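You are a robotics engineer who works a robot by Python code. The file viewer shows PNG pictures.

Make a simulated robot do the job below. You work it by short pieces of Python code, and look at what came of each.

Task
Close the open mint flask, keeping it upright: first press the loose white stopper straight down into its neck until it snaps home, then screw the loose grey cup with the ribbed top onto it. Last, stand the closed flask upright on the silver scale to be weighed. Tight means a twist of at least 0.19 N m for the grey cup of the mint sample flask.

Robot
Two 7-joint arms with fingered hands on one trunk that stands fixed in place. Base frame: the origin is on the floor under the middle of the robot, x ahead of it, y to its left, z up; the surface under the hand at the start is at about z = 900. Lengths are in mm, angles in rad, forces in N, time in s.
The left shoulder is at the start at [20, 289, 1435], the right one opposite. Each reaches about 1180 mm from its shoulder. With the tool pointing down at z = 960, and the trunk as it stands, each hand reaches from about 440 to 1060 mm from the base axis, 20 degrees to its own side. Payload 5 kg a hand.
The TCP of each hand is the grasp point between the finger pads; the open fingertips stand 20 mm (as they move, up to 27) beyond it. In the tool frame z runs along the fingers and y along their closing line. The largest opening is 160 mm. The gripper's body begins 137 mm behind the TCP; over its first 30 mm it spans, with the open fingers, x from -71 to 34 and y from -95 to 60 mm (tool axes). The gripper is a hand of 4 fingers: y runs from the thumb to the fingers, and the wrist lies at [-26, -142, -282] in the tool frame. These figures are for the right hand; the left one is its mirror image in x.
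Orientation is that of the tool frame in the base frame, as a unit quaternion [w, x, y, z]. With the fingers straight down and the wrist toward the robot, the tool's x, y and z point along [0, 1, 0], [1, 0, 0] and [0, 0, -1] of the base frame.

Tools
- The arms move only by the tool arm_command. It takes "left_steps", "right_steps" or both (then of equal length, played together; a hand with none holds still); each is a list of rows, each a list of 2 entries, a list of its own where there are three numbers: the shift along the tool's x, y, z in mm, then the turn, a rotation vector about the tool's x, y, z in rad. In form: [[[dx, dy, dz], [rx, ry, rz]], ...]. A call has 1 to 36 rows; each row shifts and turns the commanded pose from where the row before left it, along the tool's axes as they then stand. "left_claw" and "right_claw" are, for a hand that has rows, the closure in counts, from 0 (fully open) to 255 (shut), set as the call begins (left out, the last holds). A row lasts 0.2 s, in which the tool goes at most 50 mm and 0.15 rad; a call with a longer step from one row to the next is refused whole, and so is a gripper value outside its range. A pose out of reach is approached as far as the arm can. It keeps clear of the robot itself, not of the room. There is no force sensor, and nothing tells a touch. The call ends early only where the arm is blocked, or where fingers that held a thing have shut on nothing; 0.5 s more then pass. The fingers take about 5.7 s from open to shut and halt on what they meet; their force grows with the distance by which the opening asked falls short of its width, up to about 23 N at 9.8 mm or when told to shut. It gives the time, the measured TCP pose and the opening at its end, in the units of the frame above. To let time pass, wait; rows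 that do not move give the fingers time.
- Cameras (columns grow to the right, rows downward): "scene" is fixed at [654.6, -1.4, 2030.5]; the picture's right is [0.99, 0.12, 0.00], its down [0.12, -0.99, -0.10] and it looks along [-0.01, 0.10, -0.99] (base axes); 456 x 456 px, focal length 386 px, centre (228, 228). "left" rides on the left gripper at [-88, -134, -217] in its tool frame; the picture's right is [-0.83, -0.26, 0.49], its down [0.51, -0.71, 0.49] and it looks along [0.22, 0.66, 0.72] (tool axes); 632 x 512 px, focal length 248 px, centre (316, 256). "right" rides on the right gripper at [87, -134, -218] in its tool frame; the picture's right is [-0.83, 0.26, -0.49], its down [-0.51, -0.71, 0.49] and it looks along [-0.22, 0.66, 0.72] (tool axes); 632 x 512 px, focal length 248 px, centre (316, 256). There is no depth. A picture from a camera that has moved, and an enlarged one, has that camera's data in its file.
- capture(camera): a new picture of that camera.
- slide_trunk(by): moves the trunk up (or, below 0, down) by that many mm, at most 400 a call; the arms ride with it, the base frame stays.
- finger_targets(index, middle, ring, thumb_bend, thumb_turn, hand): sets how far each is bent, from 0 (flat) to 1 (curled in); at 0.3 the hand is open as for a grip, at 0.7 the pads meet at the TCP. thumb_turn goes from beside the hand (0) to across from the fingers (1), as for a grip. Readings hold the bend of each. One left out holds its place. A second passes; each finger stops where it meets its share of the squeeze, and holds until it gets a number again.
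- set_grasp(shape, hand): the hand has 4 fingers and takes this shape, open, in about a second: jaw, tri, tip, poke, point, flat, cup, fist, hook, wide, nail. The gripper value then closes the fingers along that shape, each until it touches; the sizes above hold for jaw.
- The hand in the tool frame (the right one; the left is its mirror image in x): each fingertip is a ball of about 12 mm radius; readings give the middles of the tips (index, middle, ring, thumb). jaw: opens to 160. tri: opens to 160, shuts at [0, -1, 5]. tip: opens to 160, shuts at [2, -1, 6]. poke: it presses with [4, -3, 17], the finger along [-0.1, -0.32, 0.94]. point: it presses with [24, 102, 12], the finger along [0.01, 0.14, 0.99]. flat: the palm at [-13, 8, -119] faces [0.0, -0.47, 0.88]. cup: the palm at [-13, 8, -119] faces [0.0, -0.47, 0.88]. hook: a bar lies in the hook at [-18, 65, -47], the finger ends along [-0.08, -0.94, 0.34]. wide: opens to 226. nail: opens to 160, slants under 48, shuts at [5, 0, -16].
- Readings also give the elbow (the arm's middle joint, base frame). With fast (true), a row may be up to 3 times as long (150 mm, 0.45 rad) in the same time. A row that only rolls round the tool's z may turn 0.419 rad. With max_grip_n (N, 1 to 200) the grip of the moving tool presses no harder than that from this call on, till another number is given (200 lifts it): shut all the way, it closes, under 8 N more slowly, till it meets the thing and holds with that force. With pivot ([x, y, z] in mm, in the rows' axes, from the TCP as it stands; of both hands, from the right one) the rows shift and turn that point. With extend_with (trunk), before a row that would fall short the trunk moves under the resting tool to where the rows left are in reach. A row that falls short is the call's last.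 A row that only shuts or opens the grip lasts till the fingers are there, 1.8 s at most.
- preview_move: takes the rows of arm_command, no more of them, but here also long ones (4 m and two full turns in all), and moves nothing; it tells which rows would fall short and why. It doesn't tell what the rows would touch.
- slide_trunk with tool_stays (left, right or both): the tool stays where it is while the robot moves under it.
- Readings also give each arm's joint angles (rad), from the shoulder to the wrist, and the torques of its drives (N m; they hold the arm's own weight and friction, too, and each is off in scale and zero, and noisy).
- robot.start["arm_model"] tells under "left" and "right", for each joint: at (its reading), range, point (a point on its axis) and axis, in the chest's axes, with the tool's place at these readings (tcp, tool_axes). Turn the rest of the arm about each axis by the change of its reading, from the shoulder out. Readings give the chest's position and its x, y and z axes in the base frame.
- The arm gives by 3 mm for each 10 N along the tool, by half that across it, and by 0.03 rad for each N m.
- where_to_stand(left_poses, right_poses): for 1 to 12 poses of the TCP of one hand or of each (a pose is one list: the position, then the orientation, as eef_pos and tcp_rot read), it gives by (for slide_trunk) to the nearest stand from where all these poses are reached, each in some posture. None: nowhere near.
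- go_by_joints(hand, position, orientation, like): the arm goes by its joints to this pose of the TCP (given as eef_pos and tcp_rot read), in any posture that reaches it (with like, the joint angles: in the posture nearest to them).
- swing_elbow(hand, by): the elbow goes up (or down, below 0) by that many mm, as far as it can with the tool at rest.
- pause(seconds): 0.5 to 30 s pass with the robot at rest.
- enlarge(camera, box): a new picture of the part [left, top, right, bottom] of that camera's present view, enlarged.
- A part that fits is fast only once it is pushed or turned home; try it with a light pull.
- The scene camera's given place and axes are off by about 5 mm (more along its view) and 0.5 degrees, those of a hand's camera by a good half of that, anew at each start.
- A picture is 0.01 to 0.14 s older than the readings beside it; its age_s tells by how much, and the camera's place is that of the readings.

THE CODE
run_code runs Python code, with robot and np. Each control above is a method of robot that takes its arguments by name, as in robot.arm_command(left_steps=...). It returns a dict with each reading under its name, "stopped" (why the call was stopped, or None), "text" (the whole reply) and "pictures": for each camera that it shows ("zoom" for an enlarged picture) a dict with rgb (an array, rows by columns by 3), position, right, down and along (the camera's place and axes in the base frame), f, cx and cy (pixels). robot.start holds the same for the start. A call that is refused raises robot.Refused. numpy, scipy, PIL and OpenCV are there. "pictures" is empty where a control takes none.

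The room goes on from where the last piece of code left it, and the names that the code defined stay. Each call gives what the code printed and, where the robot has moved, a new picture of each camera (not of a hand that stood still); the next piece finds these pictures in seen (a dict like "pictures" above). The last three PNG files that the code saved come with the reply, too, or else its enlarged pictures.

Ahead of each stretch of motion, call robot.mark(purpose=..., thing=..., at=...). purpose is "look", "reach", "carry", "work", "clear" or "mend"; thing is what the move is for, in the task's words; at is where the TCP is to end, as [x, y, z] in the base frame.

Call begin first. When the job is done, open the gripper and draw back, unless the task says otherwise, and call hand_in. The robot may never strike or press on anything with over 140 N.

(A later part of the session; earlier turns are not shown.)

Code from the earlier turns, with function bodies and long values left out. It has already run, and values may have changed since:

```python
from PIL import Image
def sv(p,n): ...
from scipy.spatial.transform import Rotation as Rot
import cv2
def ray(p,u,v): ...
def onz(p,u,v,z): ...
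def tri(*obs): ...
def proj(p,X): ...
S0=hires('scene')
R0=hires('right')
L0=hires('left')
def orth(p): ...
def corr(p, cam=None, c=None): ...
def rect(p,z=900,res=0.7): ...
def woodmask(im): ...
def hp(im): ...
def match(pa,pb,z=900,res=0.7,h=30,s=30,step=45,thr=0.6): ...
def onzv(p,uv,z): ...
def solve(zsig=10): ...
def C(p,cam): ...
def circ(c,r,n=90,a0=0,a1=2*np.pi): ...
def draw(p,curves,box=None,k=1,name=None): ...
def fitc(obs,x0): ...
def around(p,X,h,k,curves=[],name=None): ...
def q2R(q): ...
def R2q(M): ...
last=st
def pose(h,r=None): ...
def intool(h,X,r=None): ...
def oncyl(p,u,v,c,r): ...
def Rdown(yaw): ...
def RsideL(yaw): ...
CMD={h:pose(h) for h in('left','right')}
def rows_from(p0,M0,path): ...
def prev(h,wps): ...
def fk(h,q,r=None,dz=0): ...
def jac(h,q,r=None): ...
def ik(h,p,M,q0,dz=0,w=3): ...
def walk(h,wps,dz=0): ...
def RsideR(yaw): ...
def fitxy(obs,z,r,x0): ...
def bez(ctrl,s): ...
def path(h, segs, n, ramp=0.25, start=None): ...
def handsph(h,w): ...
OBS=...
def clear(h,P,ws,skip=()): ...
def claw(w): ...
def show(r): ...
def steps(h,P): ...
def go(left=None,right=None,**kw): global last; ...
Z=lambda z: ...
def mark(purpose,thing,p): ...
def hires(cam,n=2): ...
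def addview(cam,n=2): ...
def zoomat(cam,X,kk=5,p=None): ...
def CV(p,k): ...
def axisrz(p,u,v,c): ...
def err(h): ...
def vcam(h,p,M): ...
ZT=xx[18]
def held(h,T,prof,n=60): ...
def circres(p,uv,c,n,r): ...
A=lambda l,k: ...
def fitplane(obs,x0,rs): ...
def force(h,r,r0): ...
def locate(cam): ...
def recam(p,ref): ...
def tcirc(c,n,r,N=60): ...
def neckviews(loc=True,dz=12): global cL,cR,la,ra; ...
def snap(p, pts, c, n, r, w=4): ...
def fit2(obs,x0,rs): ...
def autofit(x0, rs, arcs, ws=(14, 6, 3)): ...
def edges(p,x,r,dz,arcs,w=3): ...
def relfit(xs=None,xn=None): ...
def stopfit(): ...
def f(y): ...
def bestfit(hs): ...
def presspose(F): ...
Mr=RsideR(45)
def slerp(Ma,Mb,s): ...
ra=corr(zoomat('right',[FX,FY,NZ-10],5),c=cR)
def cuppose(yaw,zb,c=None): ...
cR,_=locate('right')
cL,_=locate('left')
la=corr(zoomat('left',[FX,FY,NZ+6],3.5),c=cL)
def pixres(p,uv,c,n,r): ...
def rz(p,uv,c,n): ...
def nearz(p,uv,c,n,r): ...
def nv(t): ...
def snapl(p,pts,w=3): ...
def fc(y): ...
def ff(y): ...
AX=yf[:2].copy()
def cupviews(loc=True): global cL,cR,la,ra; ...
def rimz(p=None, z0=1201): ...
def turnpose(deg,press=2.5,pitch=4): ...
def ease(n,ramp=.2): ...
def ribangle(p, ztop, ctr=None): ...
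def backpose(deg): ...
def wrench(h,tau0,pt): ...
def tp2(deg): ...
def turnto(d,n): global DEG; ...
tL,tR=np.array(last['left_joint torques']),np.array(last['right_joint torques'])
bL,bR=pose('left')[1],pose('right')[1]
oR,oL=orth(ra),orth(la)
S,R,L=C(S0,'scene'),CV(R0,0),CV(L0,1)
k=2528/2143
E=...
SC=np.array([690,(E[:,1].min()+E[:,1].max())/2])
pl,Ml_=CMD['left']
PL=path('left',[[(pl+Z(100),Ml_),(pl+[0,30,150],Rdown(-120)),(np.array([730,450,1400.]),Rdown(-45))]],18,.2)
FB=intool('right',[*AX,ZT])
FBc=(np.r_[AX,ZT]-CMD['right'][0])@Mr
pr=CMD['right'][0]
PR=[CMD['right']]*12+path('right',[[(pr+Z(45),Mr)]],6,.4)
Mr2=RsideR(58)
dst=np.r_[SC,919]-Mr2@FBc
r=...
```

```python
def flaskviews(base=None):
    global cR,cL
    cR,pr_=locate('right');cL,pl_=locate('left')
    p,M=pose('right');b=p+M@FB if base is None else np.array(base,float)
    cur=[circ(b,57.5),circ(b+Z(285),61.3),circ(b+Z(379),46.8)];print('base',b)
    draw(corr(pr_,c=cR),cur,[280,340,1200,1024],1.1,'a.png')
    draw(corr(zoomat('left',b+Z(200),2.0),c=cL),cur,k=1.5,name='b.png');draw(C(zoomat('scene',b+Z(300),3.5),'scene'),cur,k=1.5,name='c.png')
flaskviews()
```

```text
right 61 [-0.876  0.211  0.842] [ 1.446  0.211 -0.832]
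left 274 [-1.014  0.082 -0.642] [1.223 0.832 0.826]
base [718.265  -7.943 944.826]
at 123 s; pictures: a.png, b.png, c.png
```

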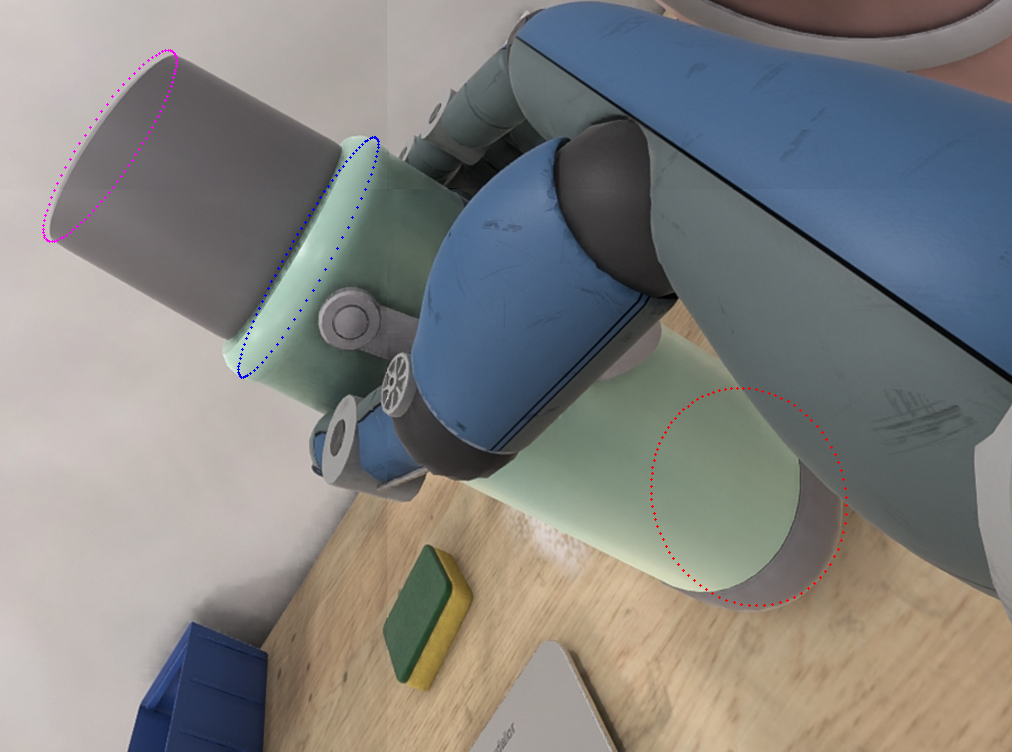

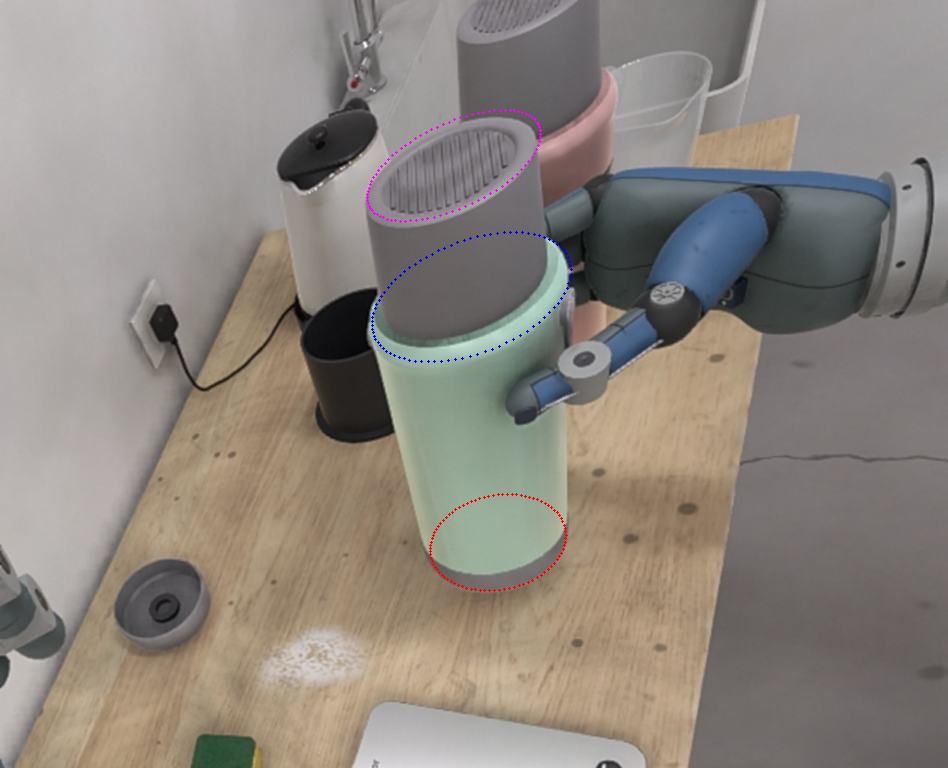

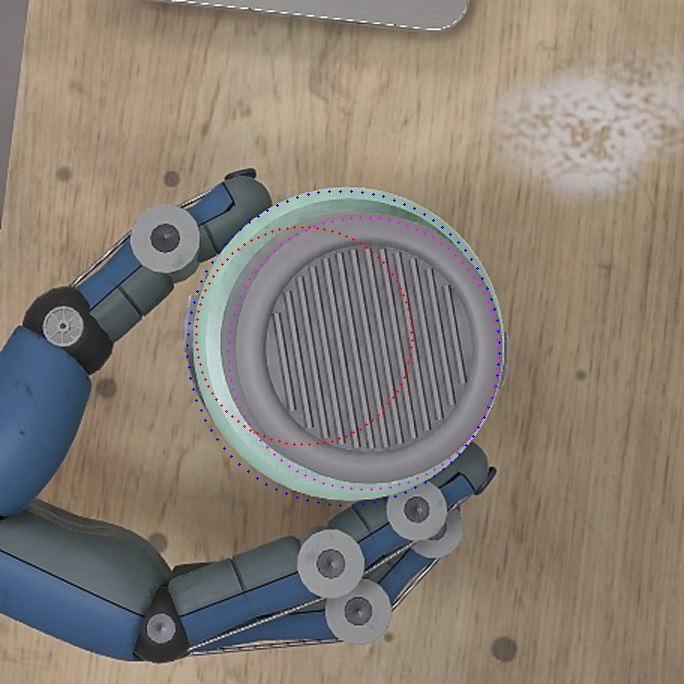

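```python
SC=np.array([688.,251.]);pr=CMD['right'][0]
dst=np.r_[SC,0]-Mr2@FBc;dst[2]=1158.0
PR=path('right',[[(pr+[-10,100,8],slerp(Mr,Mr2,.4)),(dst+Z(34),Mr2),(dst+Z(28),Mr2),(dst+Z(10),Mr2)],[(dst,Mr2)]],16,.4)
print([(round(p[1]),round(p[2]-239.5)) for p,M in PR])
mark('carry','closed mint flask onto the silver scale',dst)
go(right=PR);flaskviews()
sv(zoomat('scene',[660,250,960],3.5),'c.png')
```

```text
[(-3, 943), (4, 943), (15, 944), (30, 945), (51, 946), (75, 947), (104, 948), (133, 949), (161, 949), (190, 949), (215, 947), (235, 945), (249, 939), (252, 928), (252, 921), (252, 918)]
t 127.6 stopped None
left [ 727.6  448.7 1400.7] err [-2.4 -1.3  0.7] [5. 4. 0.] w 153.2 tips [[-11.4, 91.8, 5.3], [18.9, 92.3, 5.2], [48.2, 93.2, 1.3], [0.0, -93.7, 3.0]] 
   q [2.14, 1.016, 1.306, 1.342, -1.056, -1.271, -0.471] tau [47.26, -15.81, 30.95, -5.17, 0.97, 3.36, -0.44]
right [ 683.1  251.4 1158.2] err [ 2.2 -0.5  0.2] [ 2. -4.  0.] w 117.6 tips [[9.3, 72.9, 9.2], [-20.9, 70.7, 6.0], [-49.2, 71.2, 0.7], [-1.0, -65.8, 4.6]] 
   q [1.559, -0.086, 0.853, 1.728, -0.202, 1.532, 0.707] tau [48.56, 1.8, 23.88, -5.67, -6.13, 5.18, -0.02]
chest [12.0, 6.5, 1434.0]
right 68 [-1.751 -0.049  0.221] [ 3.5   -1.885 -1.537]
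left 237 [-1.02   0.125 -0.524] [1.298 0.788 0.83 ]
base [688.405 252.501 920.348]
at 139 s; pictures: scene, right, a.png, b.png, c.png
```

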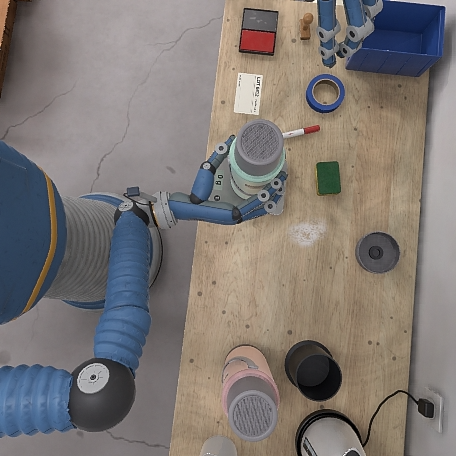

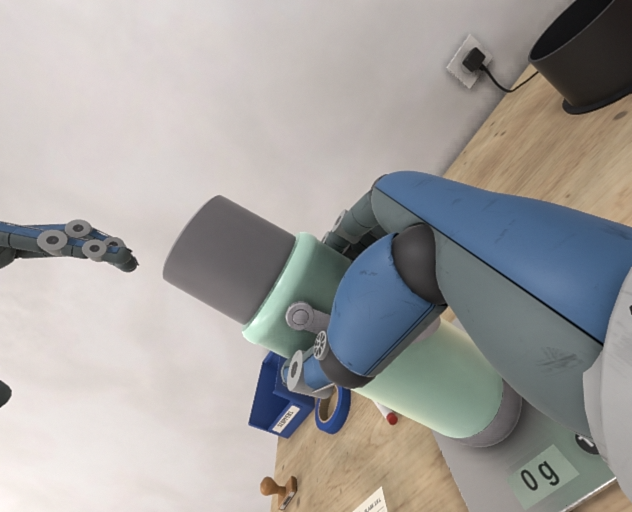

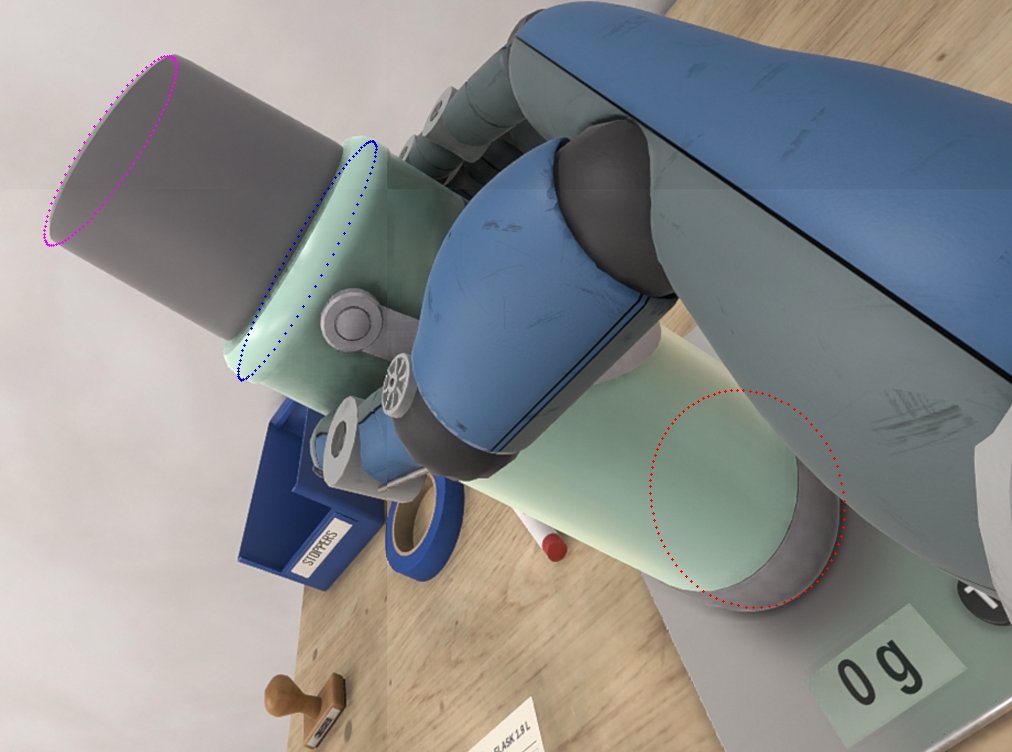

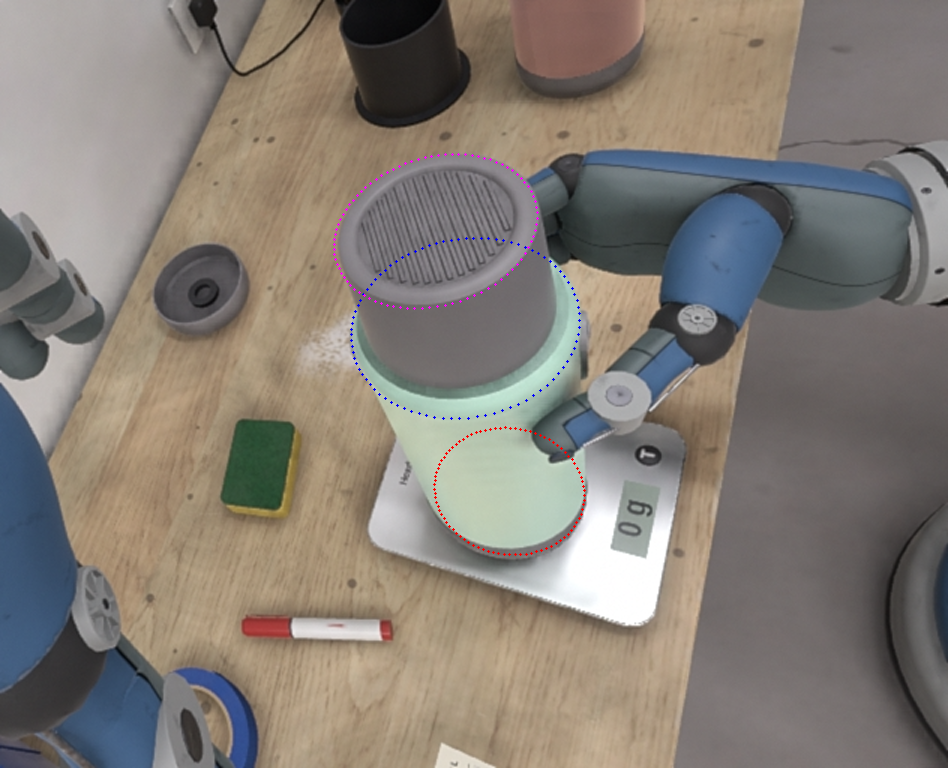

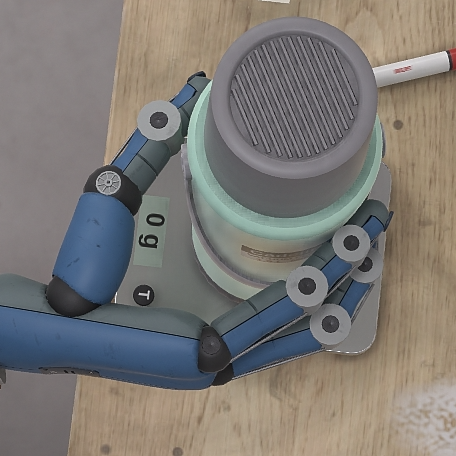

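```python
t0=np.array(last['right_joint torques'])
PR=path('right',[[(dst-Z(3),Mr2)]],3,.3)
mark('carry','closed mint flask onto the silver scale',PR[-1][0])
go(right=PR);print(force('right',last,t0))
sv(robot.enlarge(camera='right',box=[380,320,616,512])['pictures']['zoom'],'a.png')
```

```text
t 140.8 stopped None
left [ 727.1  449.7 1401.5] err [-2.9 -0.3  1.5] [5. 4. 0.] w 153.2 tips [[-11.4, 91.8, 5.3], [18.9, 92.3, 5.2], [48.2, 93.2, 1.3], [0.0, -93.7, 3.0]] 
   q [2.138, 1.016, 1.306, 1.34, -1.056, -1.271, -0.473] tau [47.49, -15.48, 31.55, -5.2, 1.05, 3.4, -0.59]
right [ 682.4  250.1 1156.7] err [ 1.5 -1.8  1.7] [ 2. -7. -1.] w 118.2 tips [[9.3, 72.9, 9.2], [-20.9, 70.7, 6.0], [-49.2, 71.2, 0.7], [-0.2, -65.9, 4.8]] 
   q [1.555, -0.086, 0.848, 1.723, -0.209, 1.532, 0.709] tau [43.15, 2.46, 20.86, -4.03, -4.77, 4.47, -0.18]
chest [11.6, 6.5, 1434.1]
[-2.401 -2.634 -6.261]
at 142 s; pictures: scene, a.png
```

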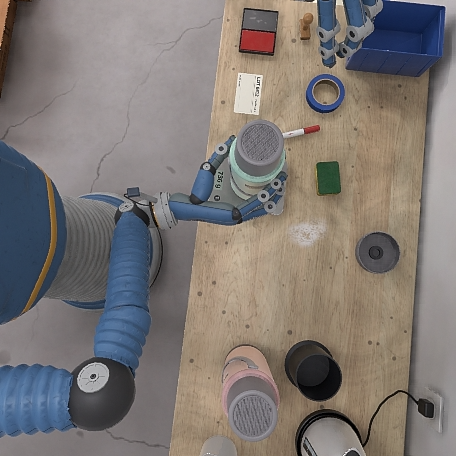

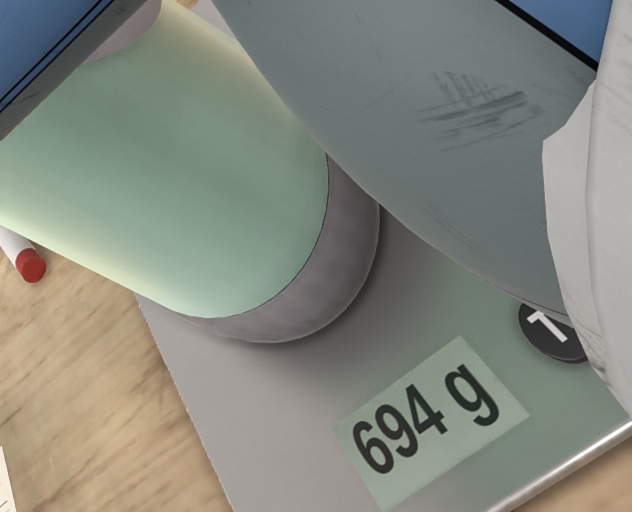

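```python
p0=CMD['right'][0]
PR=[CMD['right']]*6+path('right',[[(p0-80*Mr2[:,2],Mr2),(p0-150*Mr2[:,2]+[10,-25,15],Mr2)]],9,.35)
OBS.update({'mint':(*SC,62,1220),'cup':(*SC,50,1302)});OBS.pop('neck');OBS.pop('stopper')
print(clear('right',PR[7:],160))
r=robot.preview_move(right_steps=rows_from(*CMD['right'],PR));print(r['text'])
if 'every row is in reach' in r['text']:
    mark('clear','let go of the mint flask on the scale',PR[-1][0])
    go(right=PR,right_claw=0)
    S1=hires('scene');sv(S1,'a.png')
    cR,_=locate('right');z=corr(zoomat('right',[*SC,1130],1.7),c=cR);draw(z,[],k=1.4,name='b.png')
    a=cv2.resize(S0['rgb'],(912,912),interpolation=cv2.INTER_AREA);Image.fromarray(((a.astype(int)+S1['rgb'])//2).astype(np.uint8)).save('c.png')
```

```text
{'mint': (7, 0, 2), 'pink': (202, 7, 6), 'pinkcup': (216, 7, 6), 'black': (300, 7, 24), 'cup': (19, 0, 2)}
every row is in reach
right fingertips at the last pose, as now bent (base frame): [[680.0, 67.0, 1181.0], [677.0, 67.0, 1152.0], [674.0, 62.0, 1122.0], [559.0, 138.0, 1170.0]]
t 148.7 stopped None
left [ 727.2  449.6 1401.5] err [-2.8 -0.4  1.5] [5. 4. 0.] w 153.2 tips [[-11.4, 91.8, 5.3], [18.9, 92.3, 5.2], [48.2, 93.2, 1.3], [0.0, -93.7, 3.0]] 
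   q [2.136, 1.016, 1.306, 1.335, -1.054, -1.271, -0.478] tau [48.97, -15.85, 30.73, -5.03, 0.84, 3.27, -0.46]
right [ 612.3   98.6 1172. ] err [ 0.9 -1.1  2. ] [ 1. -4. -1.] w 158.8 tips [[9.9, 91.3, 5.3], [-19.3, 92.4, 5.7], [-49.2, 93.2, 0.5], [0.6, -93.3, 3.6]] 
   q [1.635, 0.15, 0.703, 2.129, -0.358, 1.73, 0.747] tau [39.35, 2.11, 16.69, -0.32, -4.14, 4.1, -0.49]
chest [10.9, 5.0, 1433.7]
right 36 [-1.452  0.995  1.596] [ 2.55  -0.484 -1.248]
at 156 s; pictures: scene, right, a.png, b.png, c.png
```

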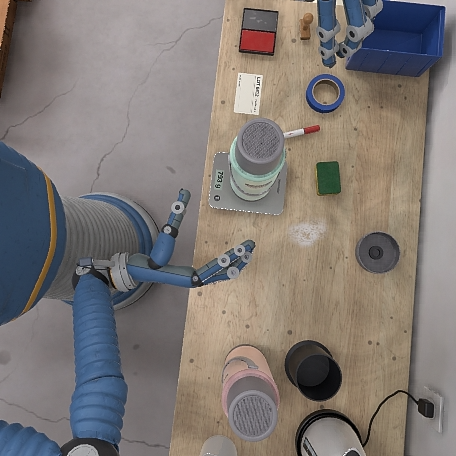

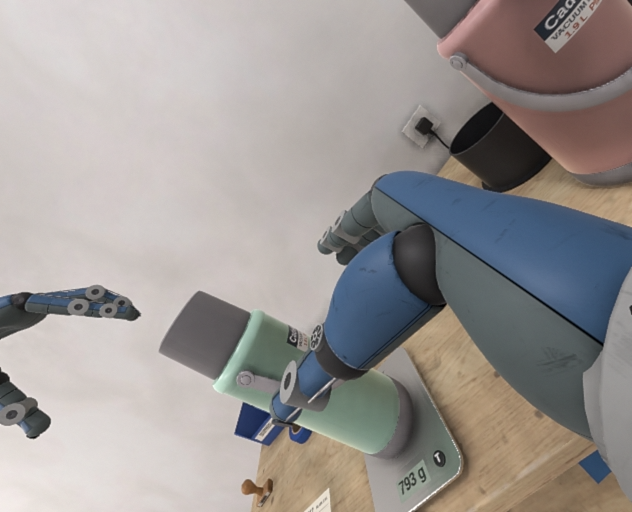

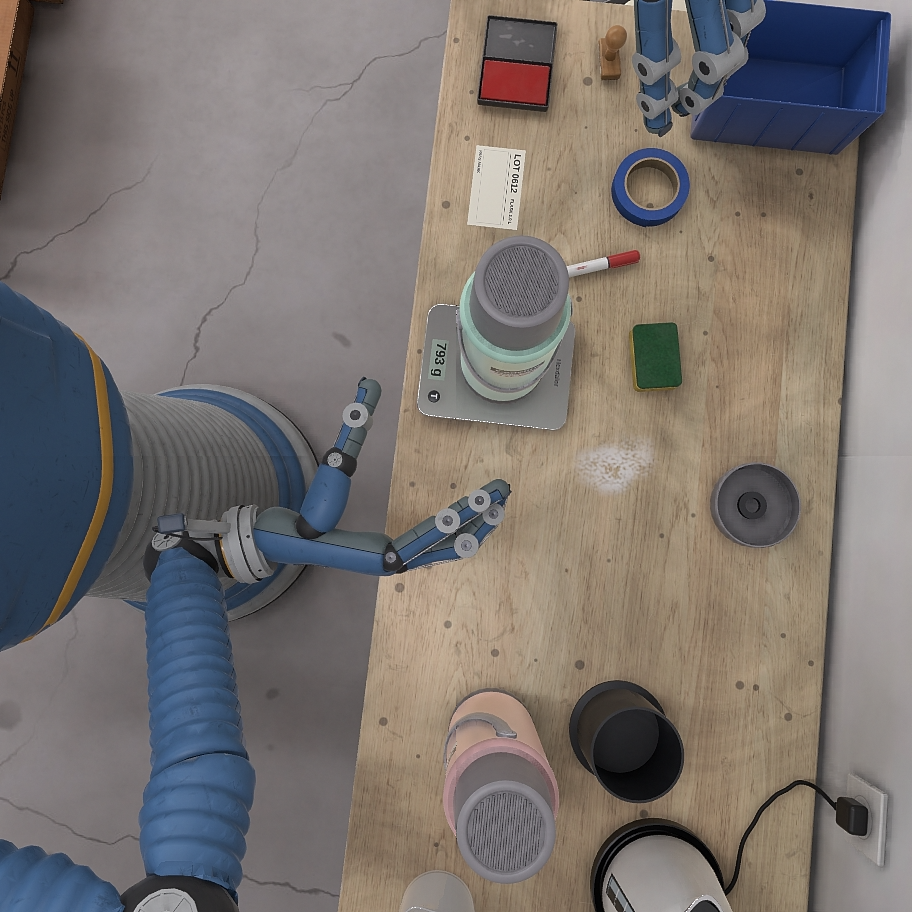

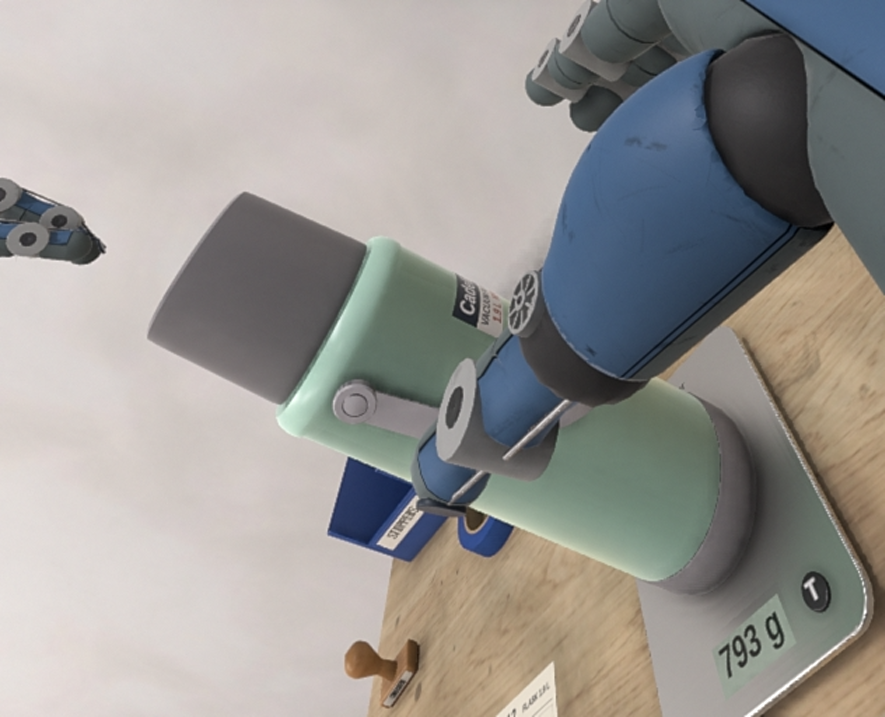

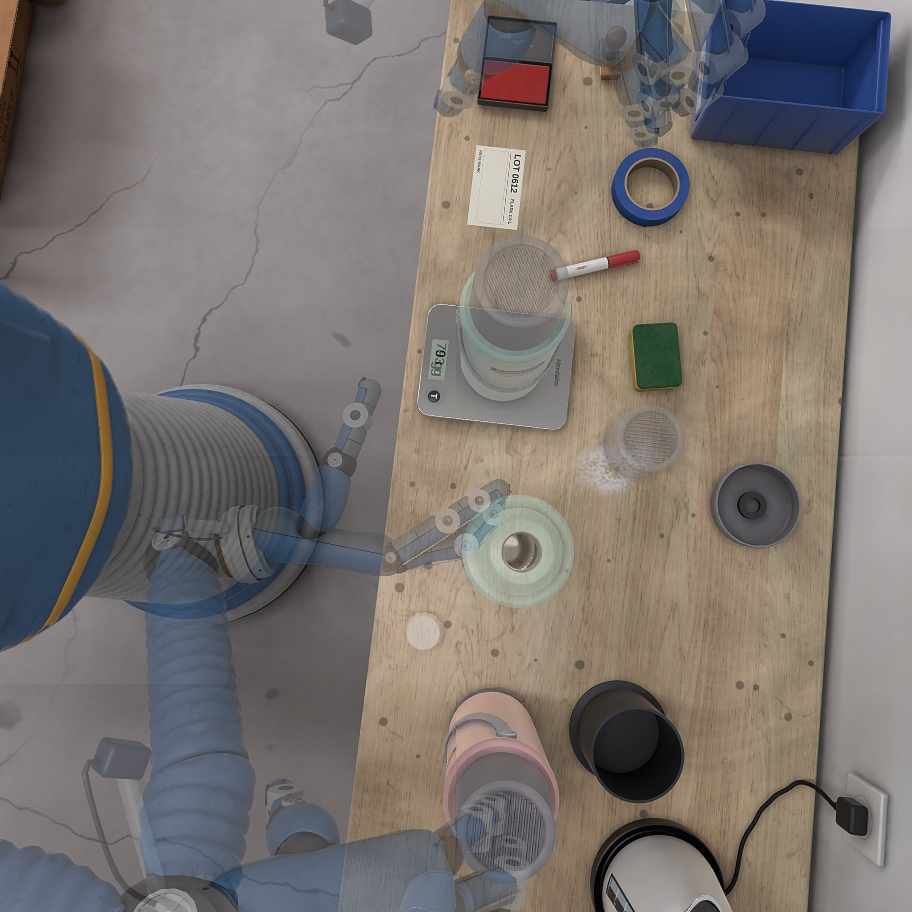

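Request:
hand_in()

```text
Handed in.
```

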